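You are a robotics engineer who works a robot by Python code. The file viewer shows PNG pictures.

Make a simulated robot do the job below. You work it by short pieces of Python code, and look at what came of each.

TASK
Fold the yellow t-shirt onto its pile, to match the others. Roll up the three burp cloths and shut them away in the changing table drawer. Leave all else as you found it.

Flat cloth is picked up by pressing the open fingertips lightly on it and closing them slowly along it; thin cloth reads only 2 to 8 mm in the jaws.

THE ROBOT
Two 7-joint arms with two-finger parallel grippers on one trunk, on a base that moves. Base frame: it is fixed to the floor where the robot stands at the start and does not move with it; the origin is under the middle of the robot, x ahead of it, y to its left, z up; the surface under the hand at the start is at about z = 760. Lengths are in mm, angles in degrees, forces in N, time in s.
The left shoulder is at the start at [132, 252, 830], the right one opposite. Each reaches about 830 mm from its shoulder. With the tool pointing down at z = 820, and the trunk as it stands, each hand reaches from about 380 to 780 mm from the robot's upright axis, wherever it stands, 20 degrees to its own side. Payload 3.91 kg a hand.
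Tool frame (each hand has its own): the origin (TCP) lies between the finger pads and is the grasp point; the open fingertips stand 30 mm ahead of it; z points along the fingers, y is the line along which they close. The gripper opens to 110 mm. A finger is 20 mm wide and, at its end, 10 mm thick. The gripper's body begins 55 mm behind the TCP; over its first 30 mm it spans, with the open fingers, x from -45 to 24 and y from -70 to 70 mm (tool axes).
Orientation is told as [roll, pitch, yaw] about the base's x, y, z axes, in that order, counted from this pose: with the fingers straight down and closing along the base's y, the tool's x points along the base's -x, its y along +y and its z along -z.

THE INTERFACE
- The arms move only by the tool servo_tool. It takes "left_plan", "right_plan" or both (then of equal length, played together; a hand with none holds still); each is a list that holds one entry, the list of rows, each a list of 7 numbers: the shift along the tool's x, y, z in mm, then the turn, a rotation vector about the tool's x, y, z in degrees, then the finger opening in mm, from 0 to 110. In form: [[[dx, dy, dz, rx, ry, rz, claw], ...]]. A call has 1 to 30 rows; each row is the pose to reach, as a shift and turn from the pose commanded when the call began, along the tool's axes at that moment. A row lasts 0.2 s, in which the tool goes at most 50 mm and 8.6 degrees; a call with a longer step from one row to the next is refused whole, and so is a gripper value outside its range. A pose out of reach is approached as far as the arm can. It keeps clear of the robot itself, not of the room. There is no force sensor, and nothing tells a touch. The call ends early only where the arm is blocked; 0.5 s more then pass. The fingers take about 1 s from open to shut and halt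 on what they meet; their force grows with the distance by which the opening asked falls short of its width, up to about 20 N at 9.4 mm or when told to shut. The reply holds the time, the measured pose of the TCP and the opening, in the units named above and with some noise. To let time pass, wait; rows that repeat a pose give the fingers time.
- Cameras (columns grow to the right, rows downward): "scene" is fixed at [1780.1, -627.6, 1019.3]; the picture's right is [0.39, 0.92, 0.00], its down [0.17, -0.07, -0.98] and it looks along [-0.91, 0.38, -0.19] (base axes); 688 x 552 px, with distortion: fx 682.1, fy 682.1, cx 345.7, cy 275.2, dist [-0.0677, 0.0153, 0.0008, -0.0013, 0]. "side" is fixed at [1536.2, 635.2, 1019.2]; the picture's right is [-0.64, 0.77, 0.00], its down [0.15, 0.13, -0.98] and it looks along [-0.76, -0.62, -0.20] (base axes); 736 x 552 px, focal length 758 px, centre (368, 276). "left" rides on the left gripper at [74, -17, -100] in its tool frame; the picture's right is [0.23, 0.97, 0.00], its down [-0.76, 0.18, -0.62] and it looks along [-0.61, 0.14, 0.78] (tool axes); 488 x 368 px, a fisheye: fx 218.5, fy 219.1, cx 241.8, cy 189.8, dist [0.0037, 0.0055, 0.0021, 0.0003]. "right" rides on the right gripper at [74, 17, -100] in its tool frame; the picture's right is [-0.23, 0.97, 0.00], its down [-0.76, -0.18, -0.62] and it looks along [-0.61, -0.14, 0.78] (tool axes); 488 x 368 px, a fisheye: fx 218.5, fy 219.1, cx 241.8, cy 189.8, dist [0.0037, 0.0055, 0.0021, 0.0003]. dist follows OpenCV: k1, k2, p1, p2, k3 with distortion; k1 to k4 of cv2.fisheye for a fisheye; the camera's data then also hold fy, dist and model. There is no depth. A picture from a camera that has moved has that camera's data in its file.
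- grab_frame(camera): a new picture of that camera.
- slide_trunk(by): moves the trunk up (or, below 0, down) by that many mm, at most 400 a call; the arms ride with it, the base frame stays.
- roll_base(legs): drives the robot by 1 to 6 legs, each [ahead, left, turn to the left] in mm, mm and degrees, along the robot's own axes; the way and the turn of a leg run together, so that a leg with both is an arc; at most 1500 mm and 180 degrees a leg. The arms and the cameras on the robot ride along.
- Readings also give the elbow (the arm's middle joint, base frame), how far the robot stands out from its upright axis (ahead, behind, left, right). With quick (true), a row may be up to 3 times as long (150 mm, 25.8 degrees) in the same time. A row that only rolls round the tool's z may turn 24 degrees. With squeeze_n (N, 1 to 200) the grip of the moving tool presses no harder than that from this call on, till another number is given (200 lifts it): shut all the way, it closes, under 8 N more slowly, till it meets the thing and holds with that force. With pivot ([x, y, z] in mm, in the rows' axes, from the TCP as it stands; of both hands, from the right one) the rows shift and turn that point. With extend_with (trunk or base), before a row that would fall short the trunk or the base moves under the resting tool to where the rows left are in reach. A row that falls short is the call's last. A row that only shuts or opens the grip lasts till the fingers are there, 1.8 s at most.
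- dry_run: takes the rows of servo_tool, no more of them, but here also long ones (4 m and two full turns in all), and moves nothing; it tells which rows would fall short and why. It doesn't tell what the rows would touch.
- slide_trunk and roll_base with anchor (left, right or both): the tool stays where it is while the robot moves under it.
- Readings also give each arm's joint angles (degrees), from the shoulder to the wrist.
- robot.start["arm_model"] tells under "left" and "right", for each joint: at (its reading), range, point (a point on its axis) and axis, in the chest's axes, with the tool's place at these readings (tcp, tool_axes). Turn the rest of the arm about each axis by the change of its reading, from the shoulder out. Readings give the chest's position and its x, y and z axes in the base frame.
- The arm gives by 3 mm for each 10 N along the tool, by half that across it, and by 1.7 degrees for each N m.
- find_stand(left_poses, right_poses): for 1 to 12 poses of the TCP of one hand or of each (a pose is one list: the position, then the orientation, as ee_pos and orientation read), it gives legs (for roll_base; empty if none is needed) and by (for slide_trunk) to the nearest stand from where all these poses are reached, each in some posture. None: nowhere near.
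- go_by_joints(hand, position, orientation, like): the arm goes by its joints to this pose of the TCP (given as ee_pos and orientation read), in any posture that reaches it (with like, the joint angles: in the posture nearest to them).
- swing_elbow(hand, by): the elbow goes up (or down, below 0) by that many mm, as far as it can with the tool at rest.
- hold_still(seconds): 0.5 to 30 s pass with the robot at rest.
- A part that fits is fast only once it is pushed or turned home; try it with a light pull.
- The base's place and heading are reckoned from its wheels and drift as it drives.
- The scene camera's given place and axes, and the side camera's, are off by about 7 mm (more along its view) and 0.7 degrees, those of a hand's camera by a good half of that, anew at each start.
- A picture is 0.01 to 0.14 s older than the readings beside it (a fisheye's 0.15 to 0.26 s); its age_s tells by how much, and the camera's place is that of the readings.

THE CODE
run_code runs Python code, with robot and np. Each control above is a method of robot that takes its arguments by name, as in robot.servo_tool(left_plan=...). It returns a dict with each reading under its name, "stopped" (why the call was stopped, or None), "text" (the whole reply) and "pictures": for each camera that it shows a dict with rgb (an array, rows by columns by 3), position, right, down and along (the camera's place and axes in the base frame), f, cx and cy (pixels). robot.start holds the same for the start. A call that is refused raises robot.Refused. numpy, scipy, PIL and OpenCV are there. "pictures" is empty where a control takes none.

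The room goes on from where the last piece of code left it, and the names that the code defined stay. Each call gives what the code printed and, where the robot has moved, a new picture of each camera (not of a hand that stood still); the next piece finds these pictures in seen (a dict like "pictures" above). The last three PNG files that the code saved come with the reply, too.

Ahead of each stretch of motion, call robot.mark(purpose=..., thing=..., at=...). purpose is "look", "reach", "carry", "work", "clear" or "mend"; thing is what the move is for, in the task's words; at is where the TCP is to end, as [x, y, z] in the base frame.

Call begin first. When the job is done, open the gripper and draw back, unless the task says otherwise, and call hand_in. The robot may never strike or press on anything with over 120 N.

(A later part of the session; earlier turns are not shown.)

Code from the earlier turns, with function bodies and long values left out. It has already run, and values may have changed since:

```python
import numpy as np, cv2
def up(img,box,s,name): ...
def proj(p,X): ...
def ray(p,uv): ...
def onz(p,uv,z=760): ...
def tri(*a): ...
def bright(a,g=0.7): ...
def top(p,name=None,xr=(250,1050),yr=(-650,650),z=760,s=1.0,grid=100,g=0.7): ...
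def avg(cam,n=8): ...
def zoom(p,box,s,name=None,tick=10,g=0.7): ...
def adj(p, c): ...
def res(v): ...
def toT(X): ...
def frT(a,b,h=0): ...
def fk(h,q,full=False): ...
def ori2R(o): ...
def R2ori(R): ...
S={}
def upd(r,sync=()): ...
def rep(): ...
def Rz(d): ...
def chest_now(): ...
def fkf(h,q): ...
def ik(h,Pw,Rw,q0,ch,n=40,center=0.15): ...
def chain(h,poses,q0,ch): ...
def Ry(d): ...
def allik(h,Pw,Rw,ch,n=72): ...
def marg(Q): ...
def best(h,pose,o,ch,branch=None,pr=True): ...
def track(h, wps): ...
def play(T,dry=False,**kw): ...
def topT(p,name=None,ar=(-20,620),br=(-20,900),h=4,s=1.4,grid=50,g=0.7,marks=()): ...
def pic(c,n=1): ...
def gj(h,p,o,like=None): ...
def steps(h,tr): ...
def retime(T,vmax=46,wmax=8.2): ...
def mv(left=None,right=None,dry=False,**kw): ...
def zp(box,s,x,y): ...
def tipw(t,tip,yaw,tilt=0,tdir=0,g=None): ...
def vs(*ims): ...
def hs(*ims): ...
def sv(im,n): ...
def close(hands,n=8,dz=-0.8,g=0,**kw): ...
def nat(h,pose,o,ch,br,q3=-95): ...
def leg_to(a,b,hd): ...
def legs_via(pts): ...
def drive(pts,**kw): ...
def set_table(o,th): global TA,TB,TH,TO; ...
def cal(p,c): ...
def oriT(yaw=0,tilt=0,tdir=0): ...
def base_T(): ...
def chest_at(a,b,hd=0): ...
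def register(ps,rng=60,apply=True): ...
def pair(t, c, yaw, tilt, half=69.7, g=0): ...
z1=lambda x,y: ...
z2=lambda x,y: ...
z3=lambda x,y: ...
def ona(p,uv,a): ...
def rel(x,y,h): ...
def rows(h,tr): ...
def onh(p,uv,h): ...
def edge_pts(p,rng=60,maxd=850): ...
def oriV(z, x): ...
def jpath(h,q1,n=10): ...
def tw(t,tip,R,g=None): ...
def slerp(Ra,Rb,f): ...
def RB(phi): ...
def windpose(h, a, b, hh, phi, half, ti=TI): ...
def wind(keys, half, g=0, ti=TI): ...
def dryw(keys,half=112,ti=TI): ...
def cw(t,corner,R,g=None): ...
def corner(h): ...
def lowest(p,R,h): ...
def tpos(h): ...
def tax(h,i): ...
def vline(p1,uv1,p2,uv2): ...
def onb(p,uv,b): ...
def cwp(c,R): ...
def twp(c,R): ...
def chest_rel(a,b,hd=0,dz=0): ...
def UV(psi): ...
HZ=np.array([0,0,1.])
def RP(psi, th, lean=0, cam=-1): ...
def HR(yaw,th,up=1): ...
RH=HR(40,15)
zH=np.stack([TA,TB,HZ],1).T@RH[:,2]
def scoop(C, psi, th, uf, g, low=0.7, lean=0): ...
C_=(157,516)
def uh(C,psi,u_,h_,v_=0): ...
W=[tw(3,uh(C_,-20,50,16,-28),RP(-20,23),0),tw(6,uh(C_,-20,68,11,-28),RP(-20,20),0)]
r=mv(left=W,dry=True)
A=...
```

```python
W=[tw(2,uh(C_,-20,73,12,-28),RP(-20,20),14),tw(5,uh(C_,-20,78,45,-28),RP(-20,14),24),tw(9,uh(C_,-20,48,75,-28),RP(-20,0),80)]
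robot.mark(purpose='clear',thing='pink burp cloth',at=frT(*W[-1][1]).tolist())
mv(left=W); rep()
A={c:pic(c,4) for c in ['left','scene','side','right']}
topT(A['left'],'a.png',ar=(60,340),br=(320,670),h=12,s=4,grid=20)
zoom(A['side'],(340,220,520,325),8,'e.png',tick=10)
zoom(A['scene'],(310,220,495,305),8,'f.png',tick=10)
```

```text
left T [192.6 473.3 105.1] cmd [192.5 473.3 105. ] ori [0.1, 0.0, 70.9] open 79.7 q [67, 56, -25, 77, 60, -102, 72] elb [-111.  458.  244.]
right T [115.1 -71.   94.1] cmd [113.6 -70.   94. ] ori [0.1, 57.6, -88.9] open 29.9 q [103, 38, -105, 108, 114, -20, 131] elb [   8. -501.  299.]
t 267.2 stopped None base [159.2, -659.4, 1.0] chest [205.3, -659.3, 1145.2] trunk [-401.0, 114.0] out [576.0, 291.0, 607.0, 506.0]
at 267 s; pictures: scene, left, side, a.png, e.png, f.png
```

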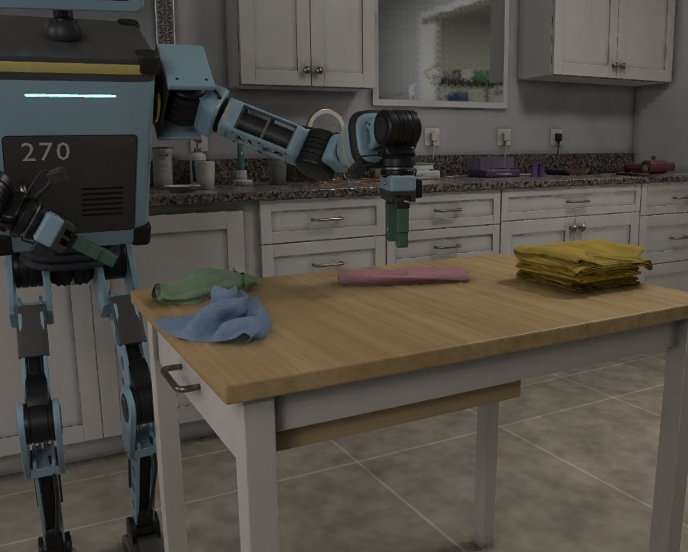

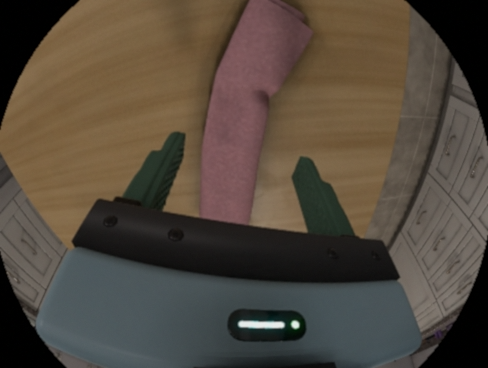

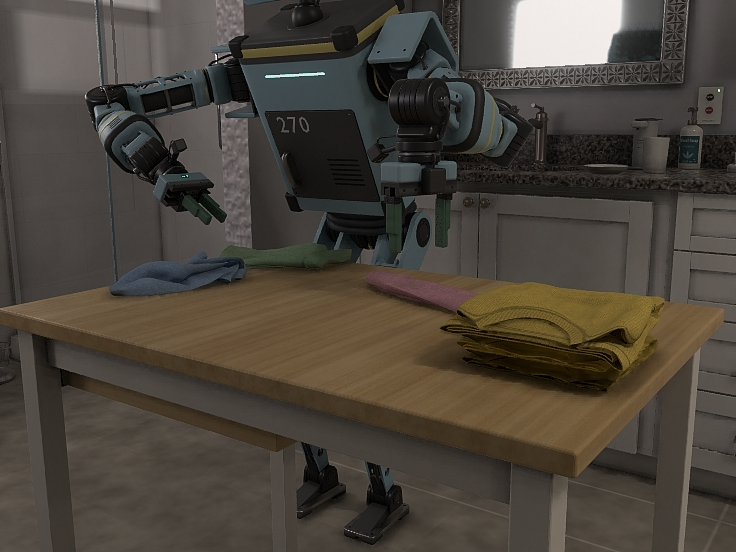

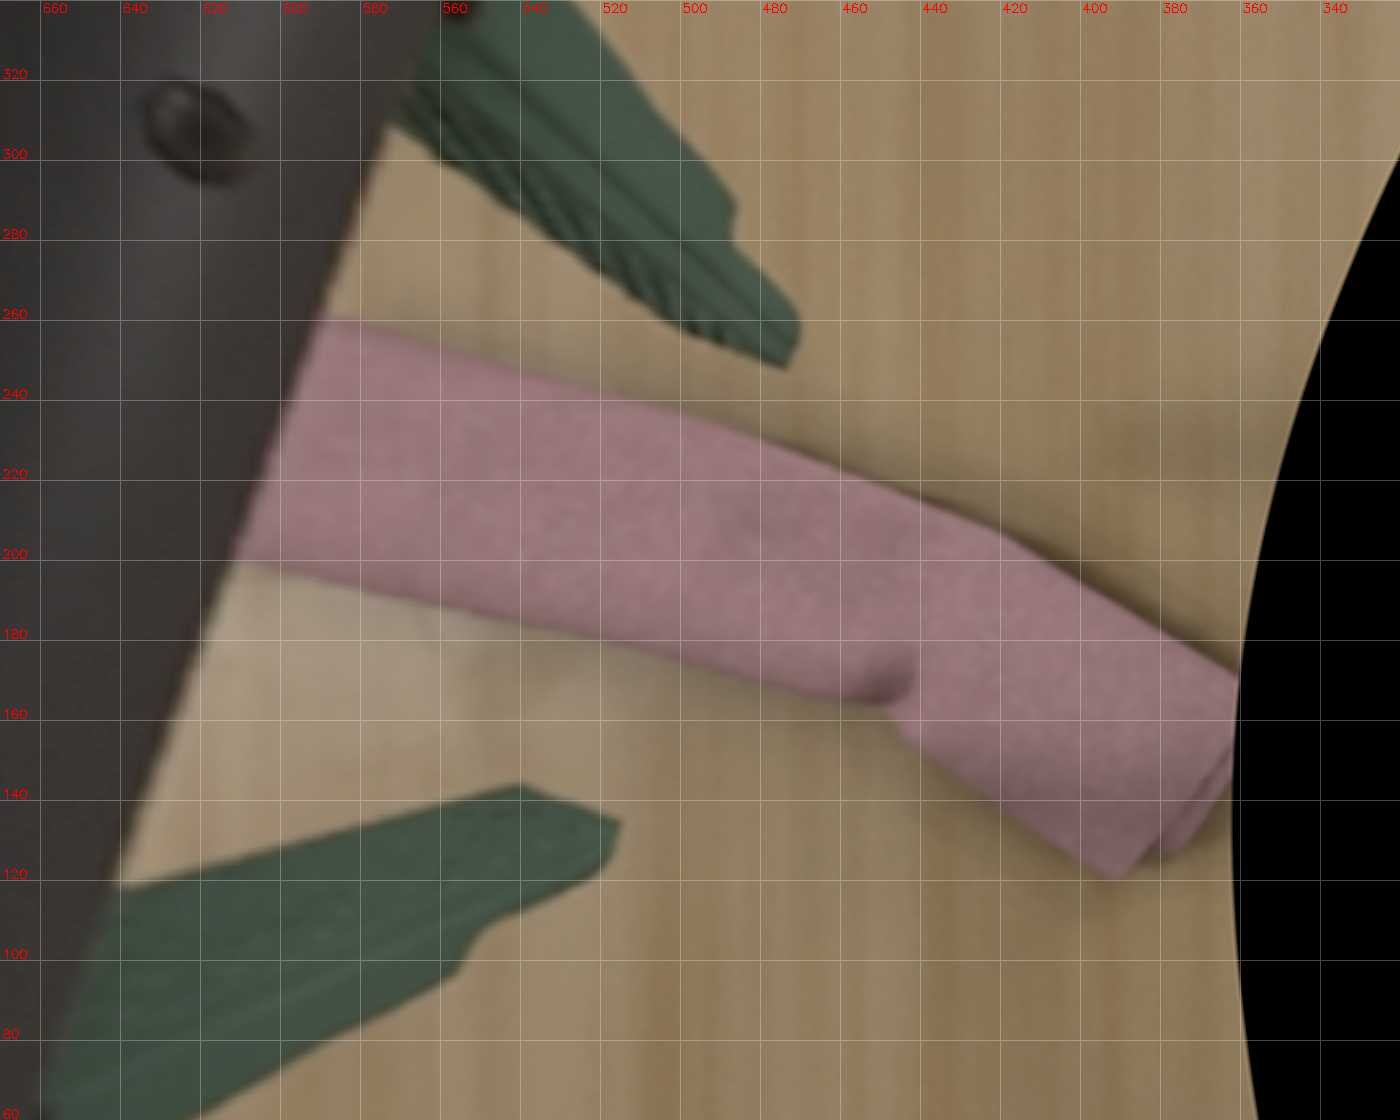

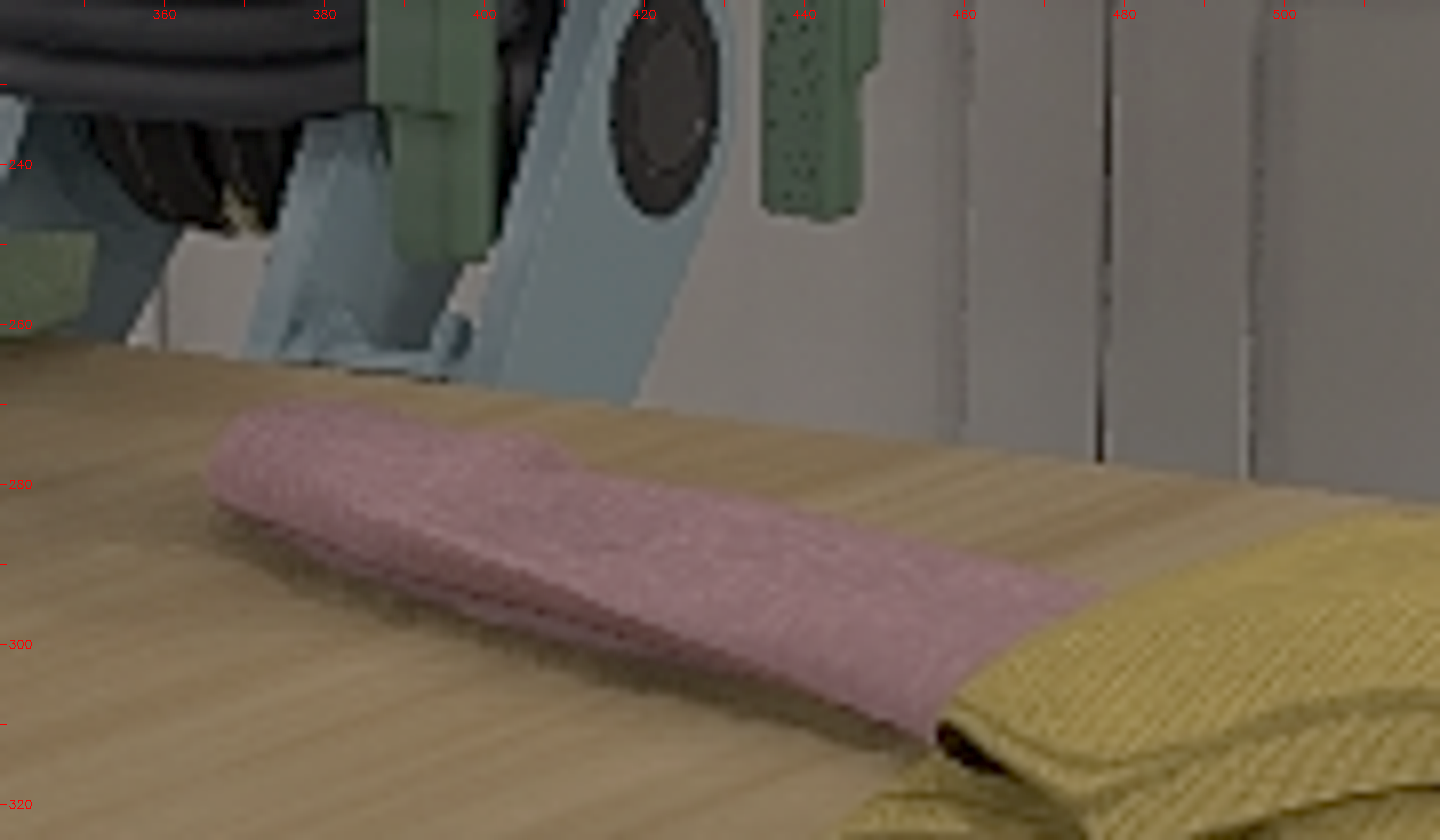

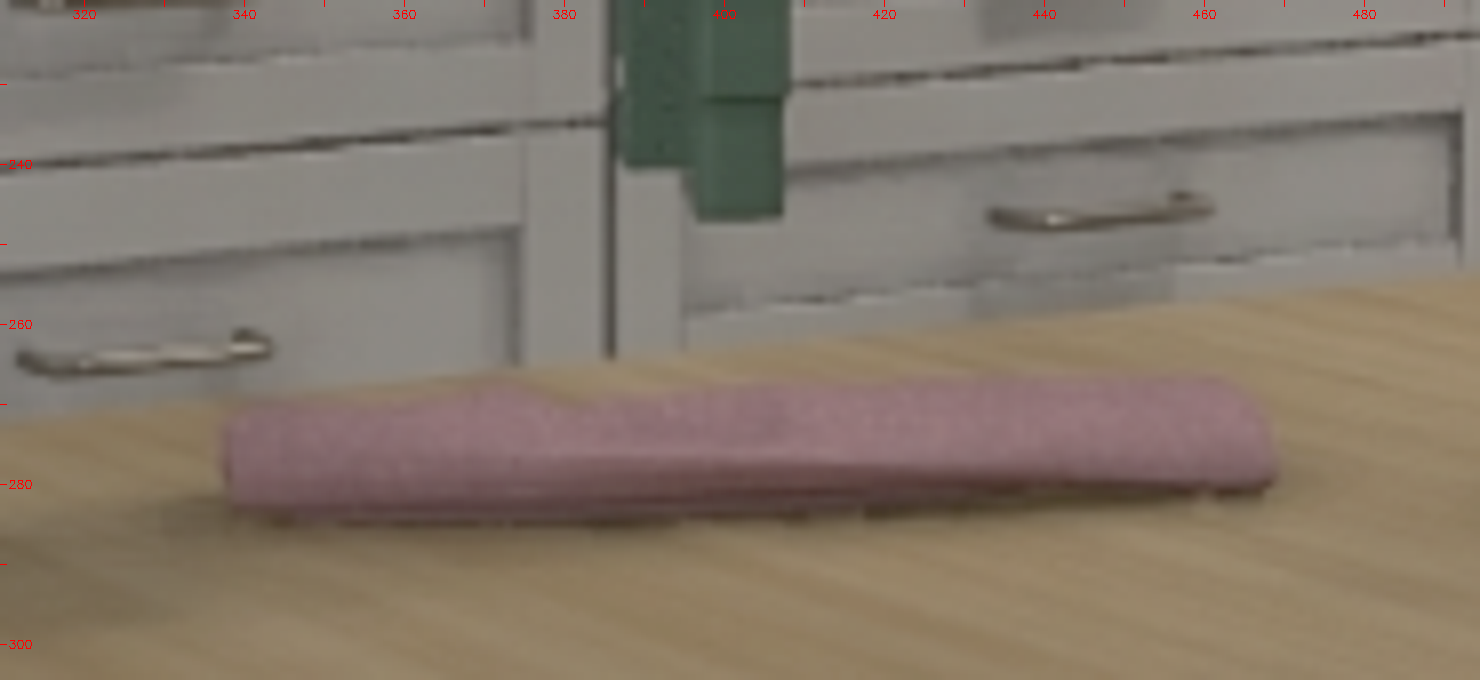

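```python
ch=chest_now(); HB=np.array([288,-1,-83.5]); pre=tuple(HB-115*zH+[0,-12,0])
q=nat('right',pre,RH,ch,'+')[0]; print(pre,q); jpath('right',q,8)
robot.mark(purpose='reach',thing='changing table drawer',at=frT(*pre).tolist())
r=gj('right',pre,RH,q); rep()
A={c:pic(c,4) for c in ['scene','right']}
zoom(A['right'],(0,0,488,368),3,'a.png',tick=20)
```

```text
(np.float64(214.079424886048), np.float64(-98.09334284479253), np.float64(-60.69930750347319)) [71, 28, -94, 77, 84, 23, -128]
  tip [113. -46.  78.] wrist [ 113. -232.  195.]
  tip [141. -41.  61.] wrist [ 119. -230.  171.]
  tip [166. -39.  44.] wrist [ 122. -229.  145.]
  tip [187. -39.  27.] wrist [ 124. -229.  119.]
  tip [205. -42.  10.] wrist [ 123. -229.   92.]
  tip [219. -48.  -8.] wrist [ 120. -230.   64.]
  tip [229. -55. -26.] wrist [ 114. -232.   36.]
  tip [234. -63. -45.] wrist [ 105. -233.    8.]
  tip [235. -73. -63.] wrist [  94. -236.  -20.]
left T [192.5 473.5 105. ] cmd [192.5 473.3 105. ] ori [0.1, 0.0, 70.9] open 79.7 q [67, 56, -25, 76, 60, -102, 72] elb [-110.  459.  248.]
right T [214.3 -99.7 -60.9] cmd [214.3 -99.7 -60.9] ori [-78.3, 9.4, 142.0] open 29.9 q [67, 29, -88, 77, 78, 20, -126] elb [ -63. -450.  144.]
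t 273.5 stopped None base [159.2, -659.4, 1.0] chest [205.6, -658.6, 1145.9] trunk [-401.0, 114.0] out [576.0, 291.0, 606.0, 454.0]
at 274 s; pictures: scene, right, side, a.png
```

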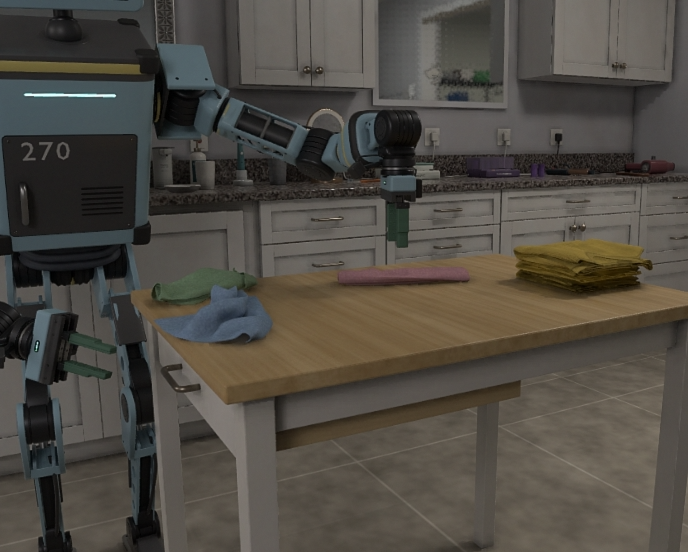

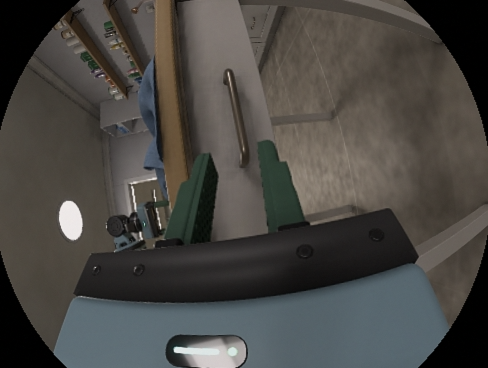

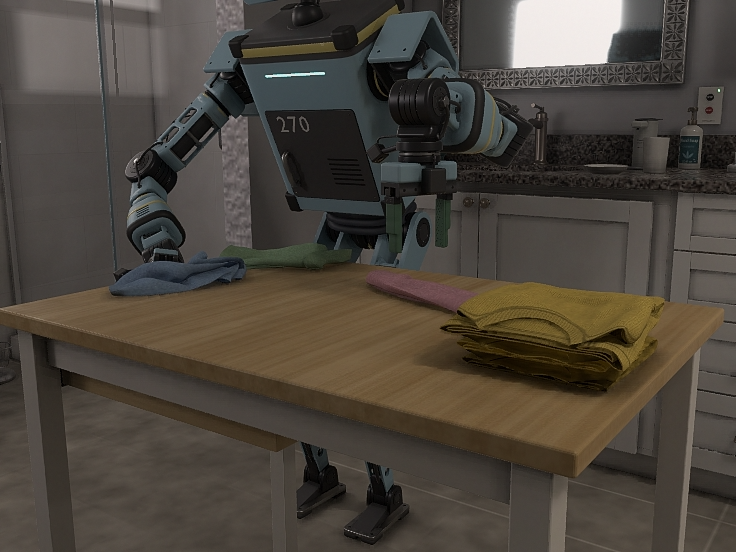

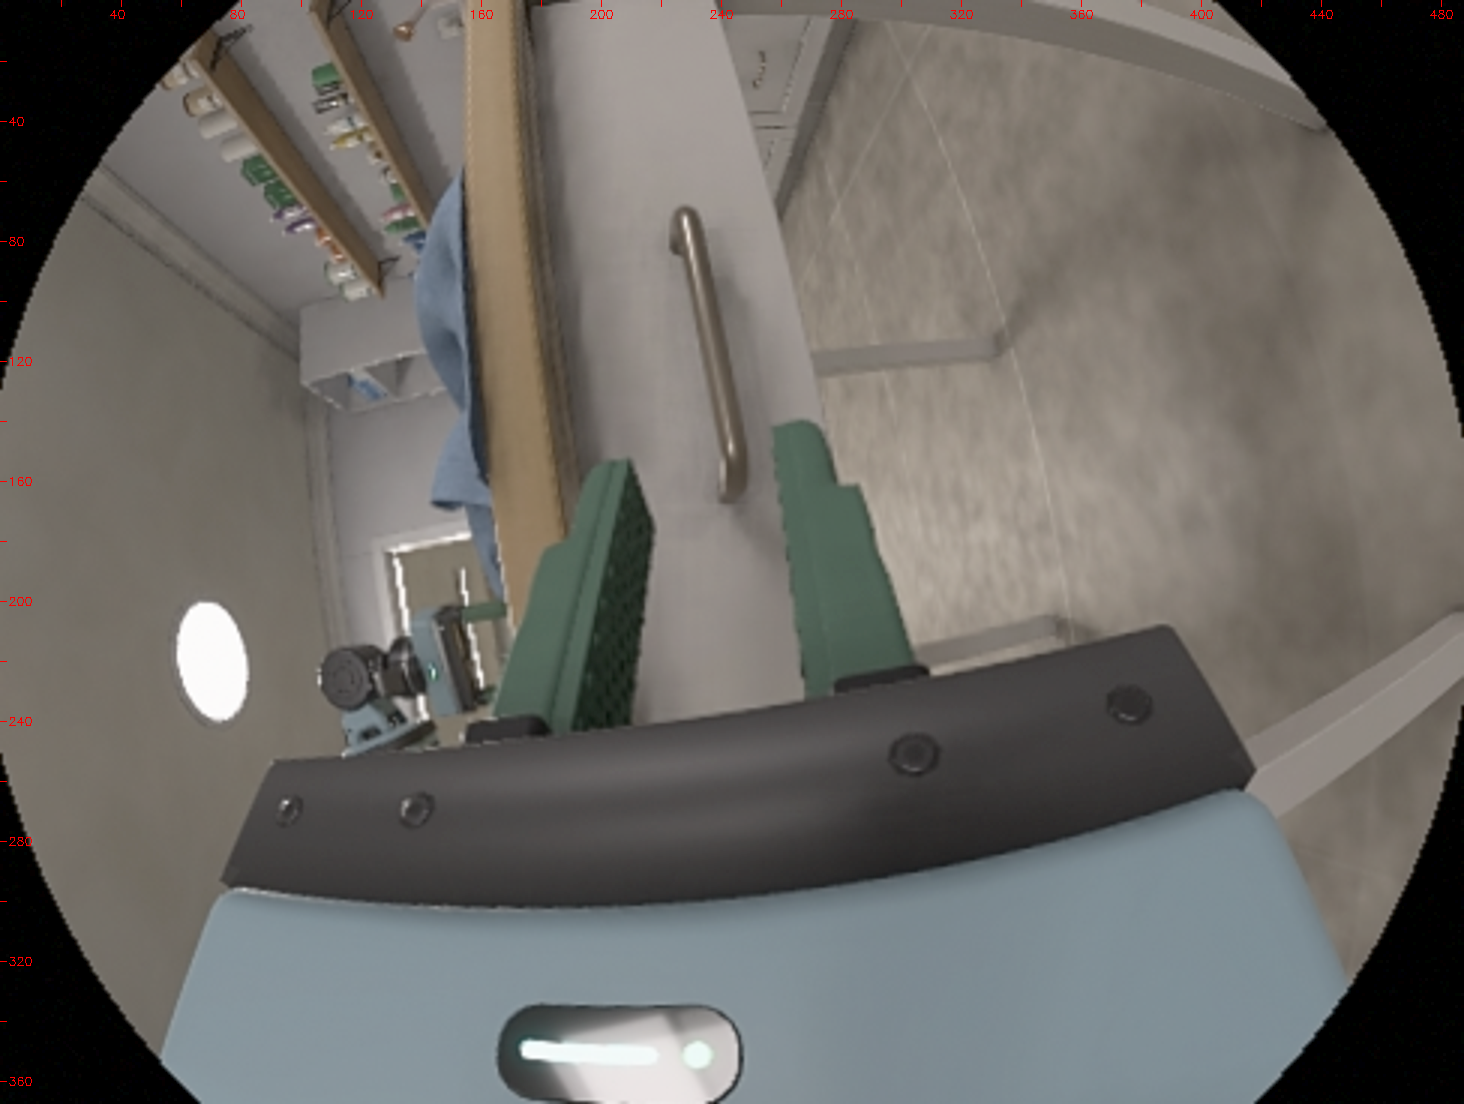

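```python
p=A['right']
for uv in [(228.5,72),(236,112),(244.5,152)]: print(onb(p,uv,-1).round(1))
print([ (toT(t[0]).round(1),t[1]) for t in [tri((p,(228.3,73)),(A['scene'],(177,389))),tri((p,(244.5,154)),(A['scene'],(163.5,369.5)))]])
W=[(3,tuple(HB-55*zH+[0,-3,0]),RH,42),(6,tuple(HB-12*zH),RH,40)]
r=mv(right=W,dry=True)
r=mv(right=W+[(16,tuple(HB-12*zH+[0,-340,0]),RH,40)],dry=True)
```

```text
[349.   -1.  -82.7]
[296.   -1.  -82.4]
[250.4  -1.  -83.4]
[(array([349. ,   0.3, -83.7]), [1.3, 1.3]), (array([249.1,   2.4, -84. ]), [0.5, 0.5])]
right rows 6 max step 26.2 mm 0.1 deg
every row is in reach
right rows 17 max step 43.5 mm 0.1 deg
every row is in reach
at 274 s; pictures: scene, side
```

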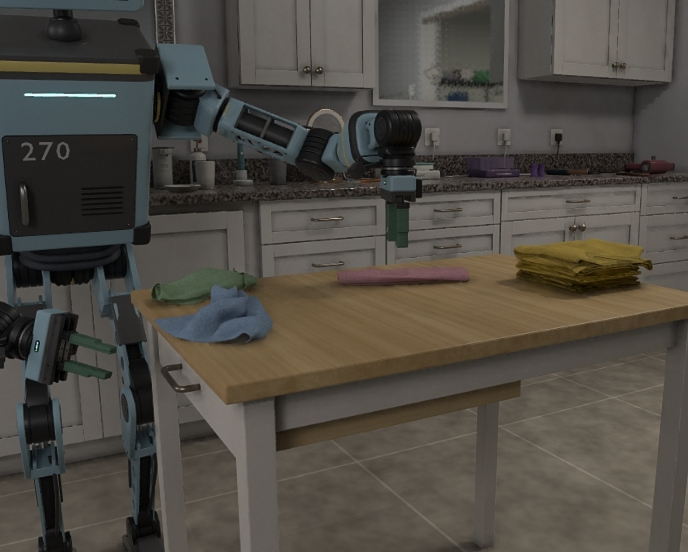

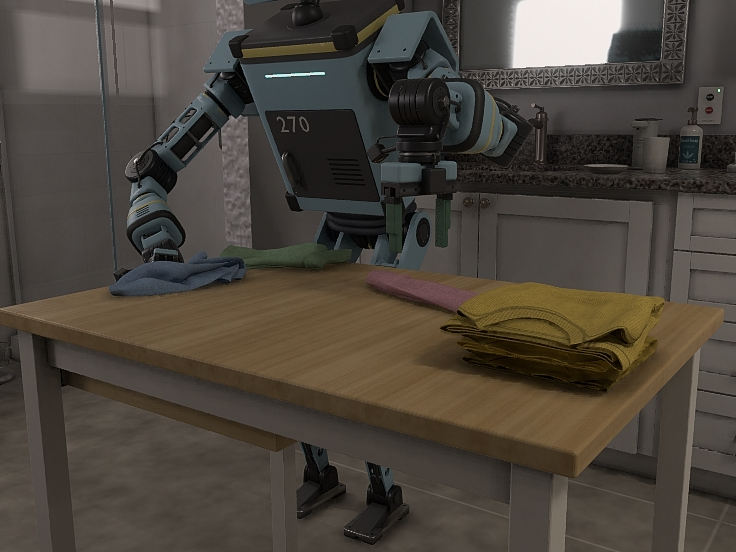

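```python
HB=np.array([288,-1,-83.2]); G_=HB-10*zH
robot.mark(purpose='reach',thing='changing table drawer',at=frT(*G_).tolist())
mv(right=[(3,tuple(HB-50*zH+[0,-3,0]),RH,42),(6,tuple(G_),RH,34),(7,tuple(G_),RH,0)])
print(S['right_opening'],toT(S['right_ee_pos']))
if S['right_opening']>4:
    robot.mark(purpose='work',thing='changing table drawer',at=frT(*(G_+[0,-280,0])).tolist())
    mv(right=[(3,tuple(G_+[0,-30,0]),RH,0),(14,tuple(G_+[0,-280,0]),RH,0)])
rep()
A={c:pic(c,4) for c in ['scene','right','side']}
zoom(A['scene'],(0,270,300,480),5,'a.png',tick=10)
```

```text
9.7 [282.4  -8.8 -82.2]
left T [192.5 473.6 104.8] cmd [192.5 473.3 105. ] ori [0.1, 0.0, 70.9] open 79.7 q [67, 56, -25, 76, 60, -102, 72] elb [-110.  459.  248.]
right T [ 279.2 -281.6  -82.6] cmd [ 281.6 -288.4  -81.2] ori [-78.3, 9.5, 143.1] open 9.7 q [82, 32, -116, 51, 56, 46, -78] elb [ -23. -472.  198.]
t 279.1 stopped None base [159.1, -659.4, 1.0] chest [205.7, -658.5, 1145.9] trunk [-401.0, 114.0] out [629.0, 291.0, 607.0, 481.0]
at 279 s; pictures: scene, right, side, a.png
```

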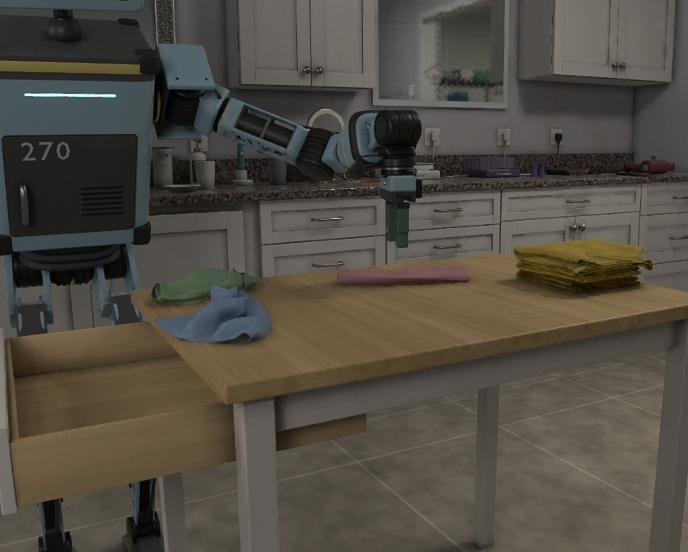

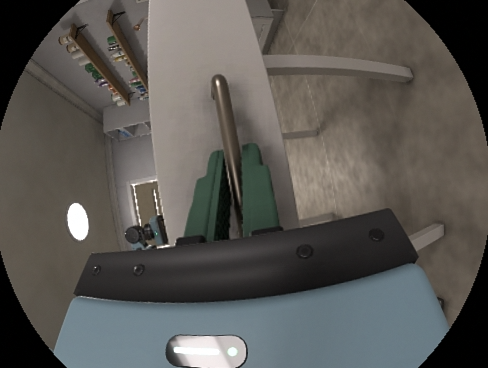

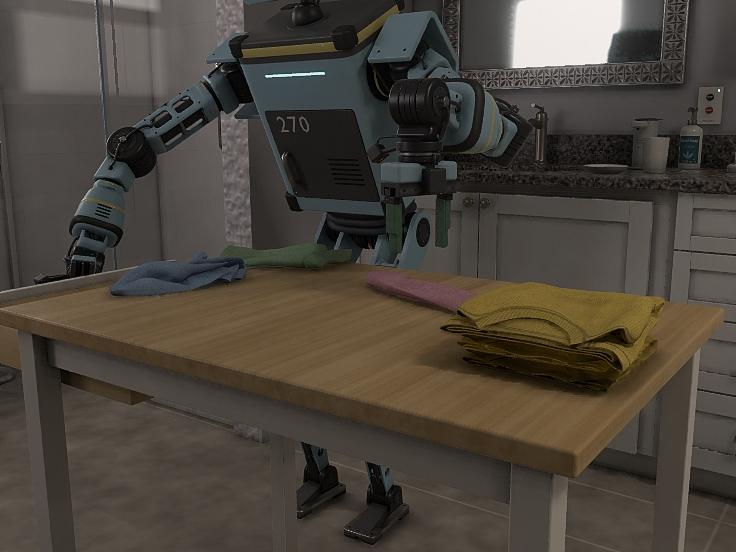

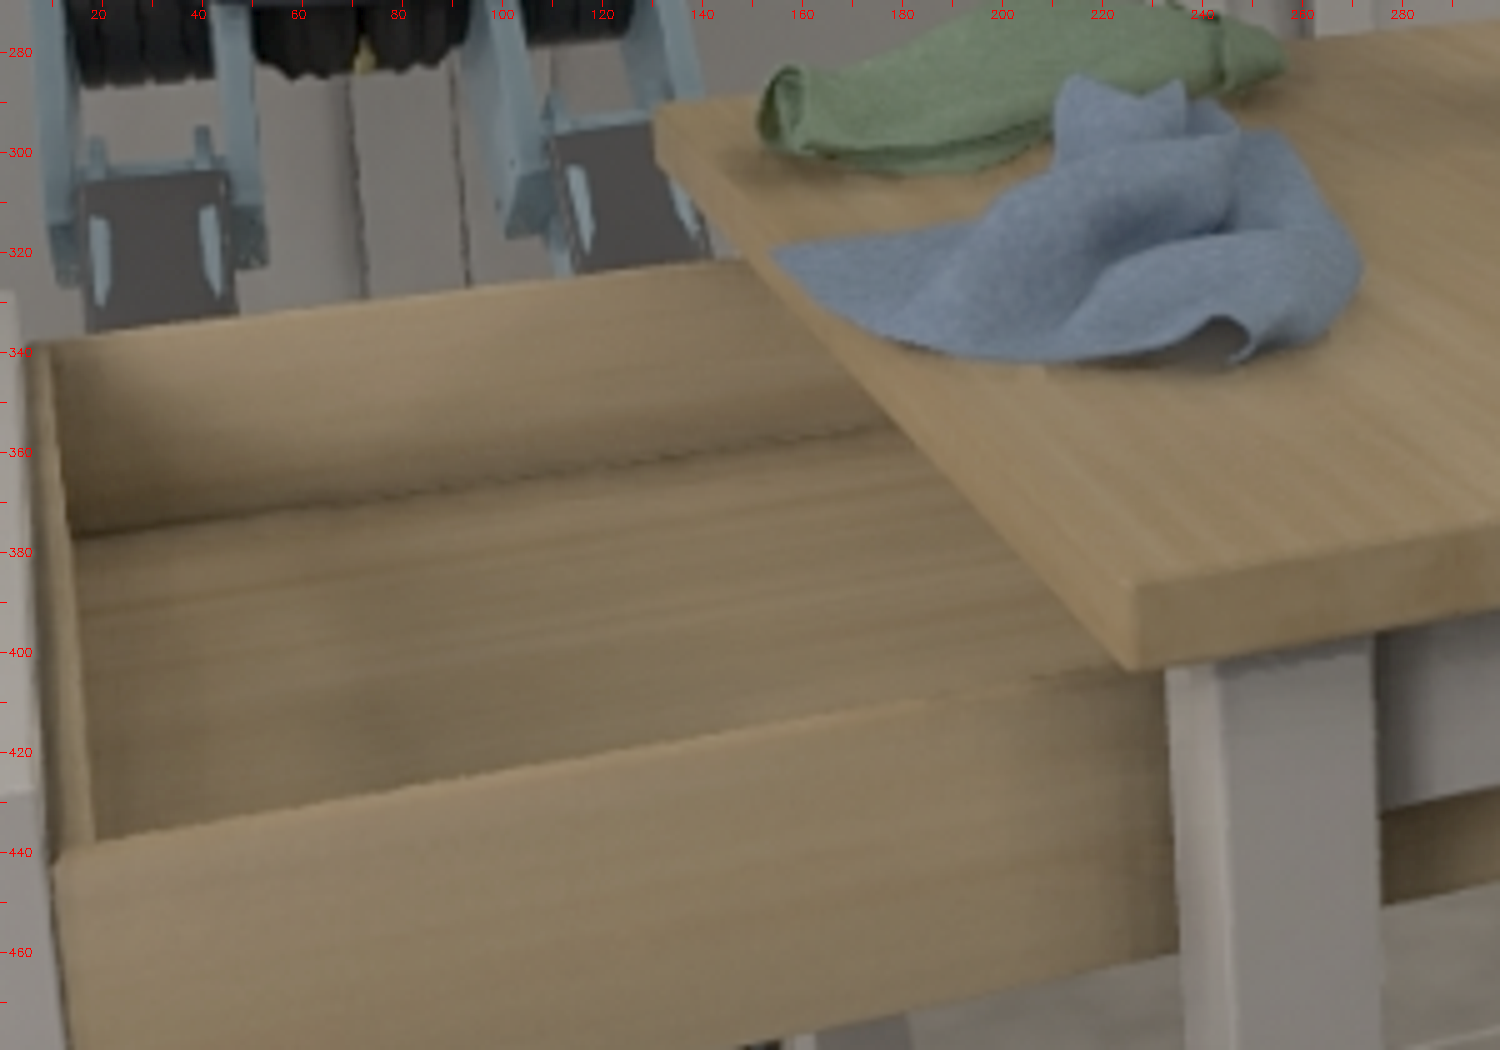

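```python
p=A['right']
for uv in [(219.5,79),(228,125)]: print('bar',onh(p,uv,-83.2).round(1), ona(p,uv,349).round(1))
s=A['scene']
for a_ in (75,85,95):
    print(a_,'near wall top L',ona(s,(10,338.5),a_).round(),'R',ona(s,(145,322),a_).round(),'floor',ona(s,(14,377.5),a_).round(),ona(s,(170,356),a_).round())
for a_ in (510,520,530):
    print(a_,'far wall top',ona(s,(18.5,438),a_).round(),ona(s,(200,407),a_).round(),'bottom',ona(s,(200,465.5),a_).round())
print(ona(s,(3,328),72).round(),ona(s,(7,427),531).round())
```

```text
bar [ 353.8 -270.3  -83.2] [ 349.  -278.3  -82.3]
bar [ 317.8 -273.   -83.2] [ 349.  -180.   -93.7]
75 near wall top L [  75. -216.  -46.] R [ 75.  10. -46.] floor [  75. -216. -115.] [  75.   51. -117.]
85 near wall top L [  85. -215.  -44.] R [ 85.   8. -44.] floor [  85. -216. -112.] [  85.   49. -114.]
95 near wall top L [  95. -215.  -41.] R [ 95.   6. -41.] floor [  95. -216. -109.] [  95.   47. -111.]
510 far wall top [ 510. -216.  -54.] [510.  -8. -56.] bottom [ 510.  -13. -133.]
520 far wall top [ 520. -216.  -50.] [520. -11. -52.] bottom [ 520.  -15. -128.]
530 far wall top [ 530. -216.  -46.] [530. -13. -48.] bottom [ 530.  -18. -124.]
[  72. -224.  -27.] [ 531. -226.  -31.]
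at 279 s; pictures: none, as the robot has not moved
```

```python
G2=np.array([280.5,-282,-82]); C2=(204,496); psi=-16
Wr=[(2,tuple(G2),RH,36),(5,tuple(G2-55*zH+[0,-15,0]),RH,44),(12,(190,-385,40),HR(35,35),44)]
Wl=[tw(7,uh(C2,psi,0,30),RP(psi,0),84),tw(11,uh(C2,psi,0,1.5),RP(psi,0),76),tw(12,uh(C2,psi,0,1.2),RP(psi,0),70)]
r=mv(left=Wl,right=Wr,dry=True)
robot.mark(purpose='reach',thing='pink burp cloth',at=frT(*Wl[-1][1]).tolist())
mv(left=Wl,right=Wr)
mv(left=[(2,None,None,48),(4,None,None,26),(5,None,None,0)],squeeze_n=4); rep()
A={c:pic(c,4) for c in ['left','scene','side','right']}
zoom(A['side'],(340,220,520,325),8,'e.png',tick=10)
zoom(A['scene'],(310,220,495,305),8,'f.png',tick=10)
```

```text
left rows 12 max step 9.2 mm 0.8 deg
right rows 12 max step 28.8 mm 4.0 deg
every row is in reach
left T [204.2 496.2  31.4] cmd [204.  496.   31.2] ori [0.2, 0.1, 75.0] open 16.7 q [66, 51, -27, 62, 55, -93, 68] elb [-97. 436. 228.]
right T [ 190.1 -383.4   39.8] cmd [ 190. -385.   40.] ori [-60.4, 19.4, 151.1] open 43.7 q [109, 68, -127, 98, 38, 19, -79] elb [-116. -613.  340.]
t 286.9 stopped None base [159.2, -659.4, 1.0] chest [204.3, -657.3, 1146.1] trunk [-401.0, 114.0] out [587.0, 291.0, 608.0, 624.0]
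at 287 s; pictures: scene, right, left, side, e.png, f.png
```

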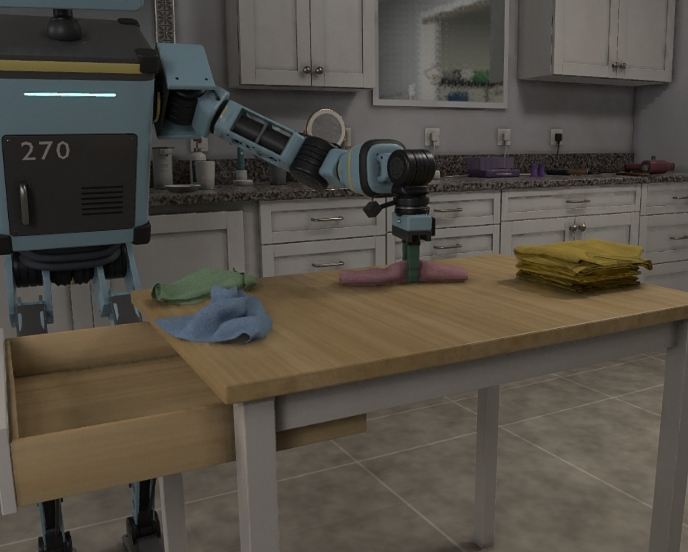

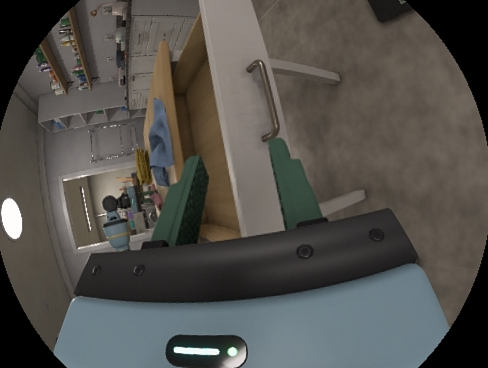

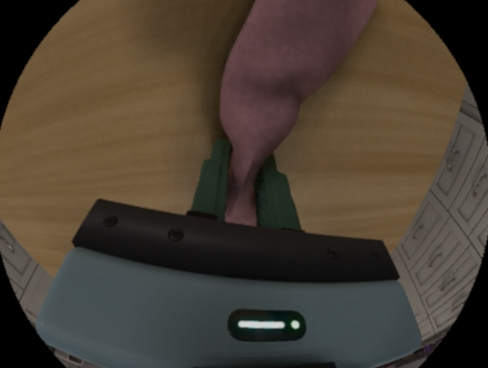

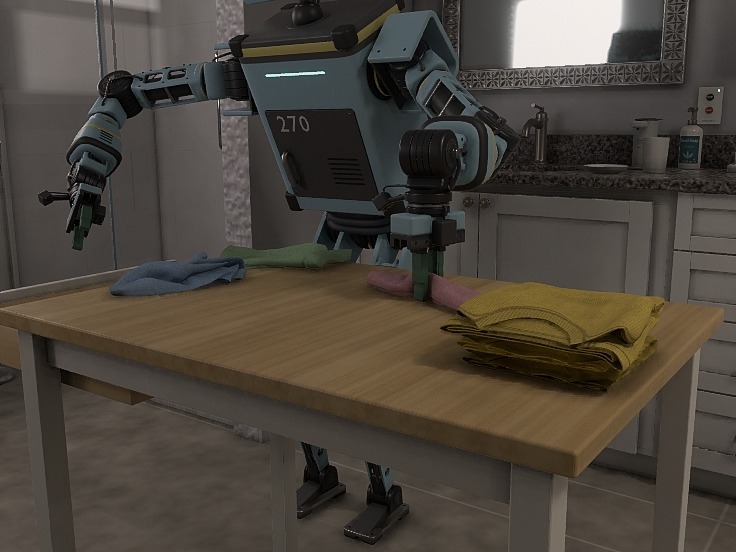

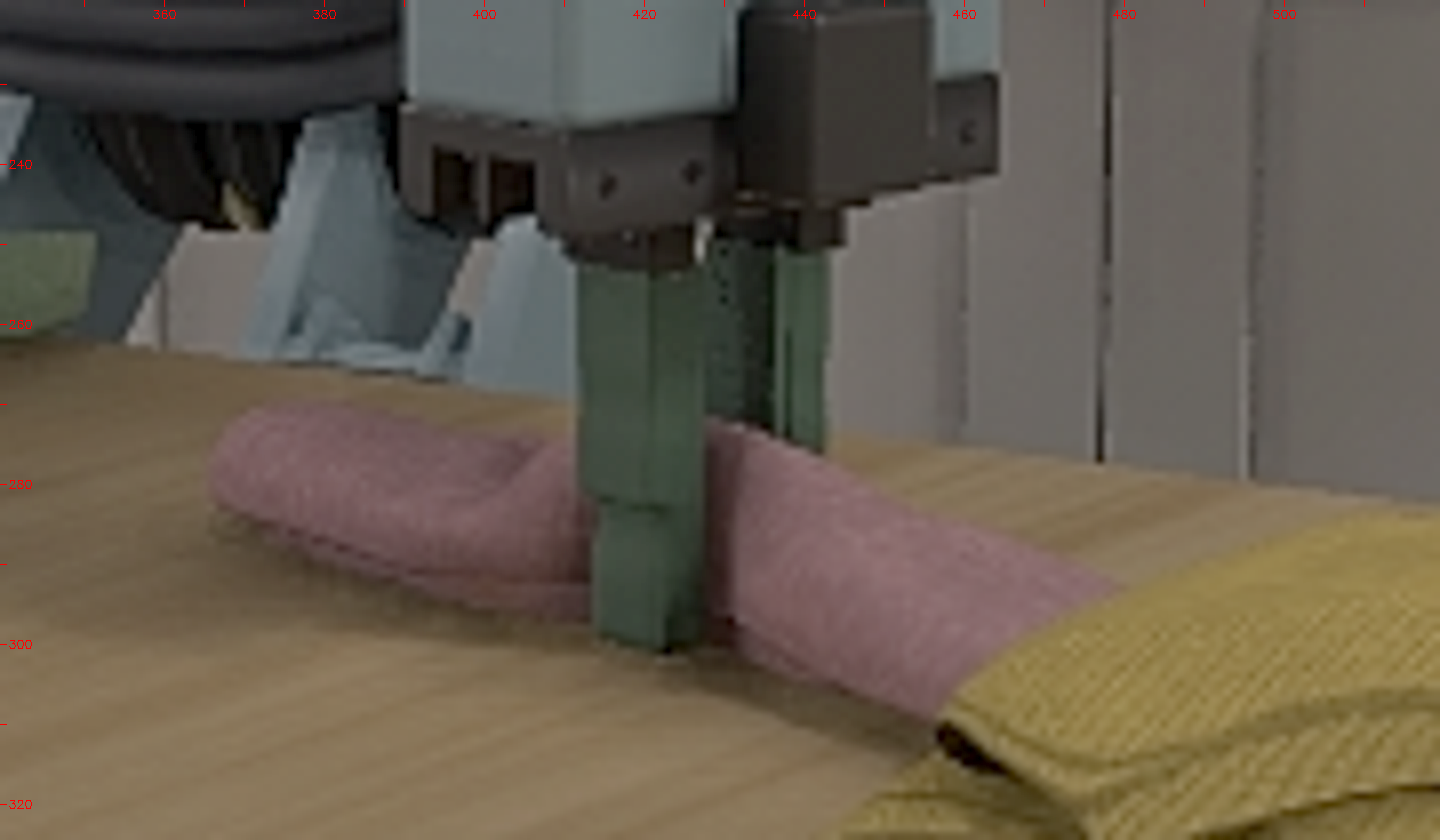

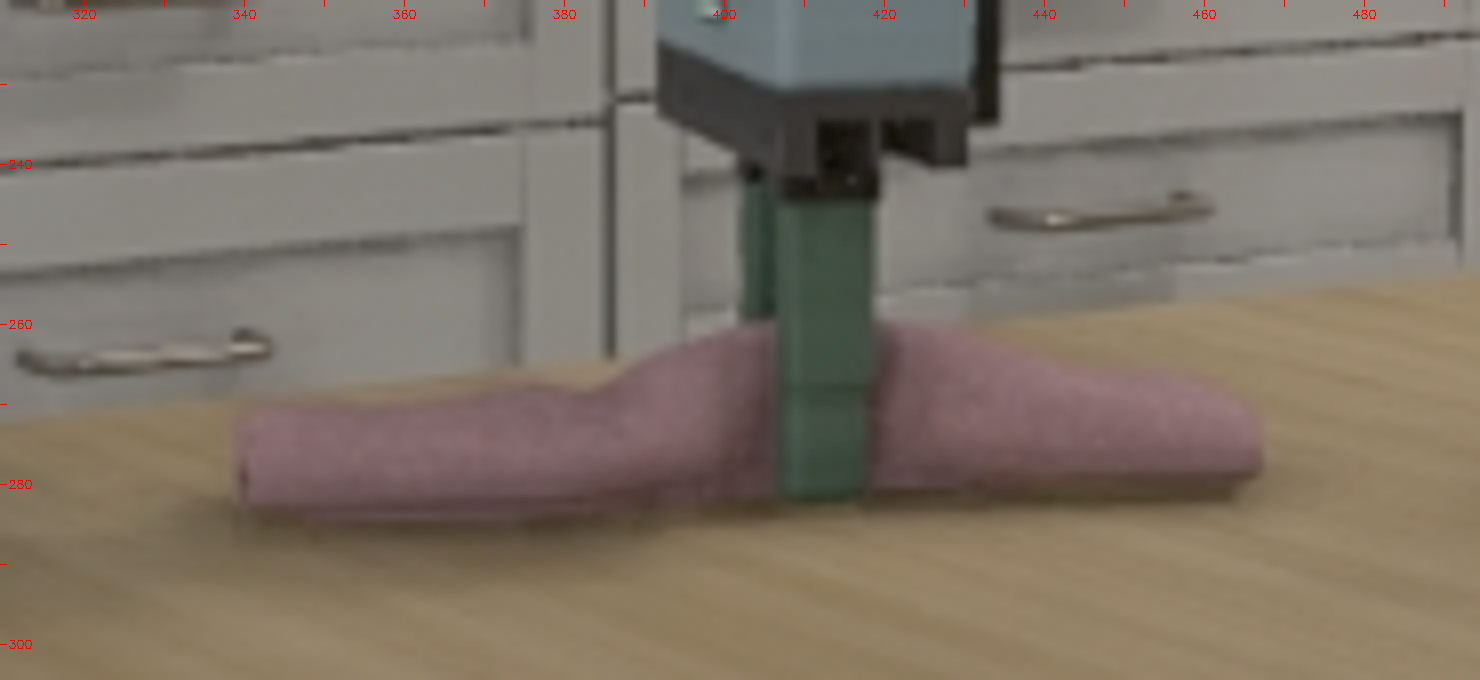

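```python
W=[tw(4,(203,485,70),RP(-20,0),0),tw(10,(205,300,160),RP(-52,-4),0)]
robot.mark(purpose='carry',thing='pink burp cloth',at=frT(235,-175,-80).tolist())
mv(left=W); rep()
A={c:pic(c,4) for c in ['left','scene','side','right']}
zoom(A['side'],(240,130,460,300),6,'e.png',tick=10)
zoom(A['scene'],(220,140,440,310),6,'f.png',tick=10)
```

```text
left T [203.3 301.5 190.4] cmd [203.7 301.6 189.9] ori [-4.0, 0.2, 39.3] open 12.6 q [87, 55, -47, 97, 76, -105, 71] elb [-67. 447. 294.]
right T [ 190.1 -383.2   40. ] cmd [ 190. -385.   40.] ori [-60.4, 19.4, 151.0] open 43.7 q [110, 68, -127, 98, 38, 19, -79] elb [-118. -617.  341.]
t 289.4 stopped None base [159.1, -659.4, 1.0] chest [205.8, -657.9, 1146.5] trunk [-401.0, 114.0] out [577.0, 291.0, 591.0, 624.0]
at 290 s; pictures: scene, left, side, e.png, f.png
```

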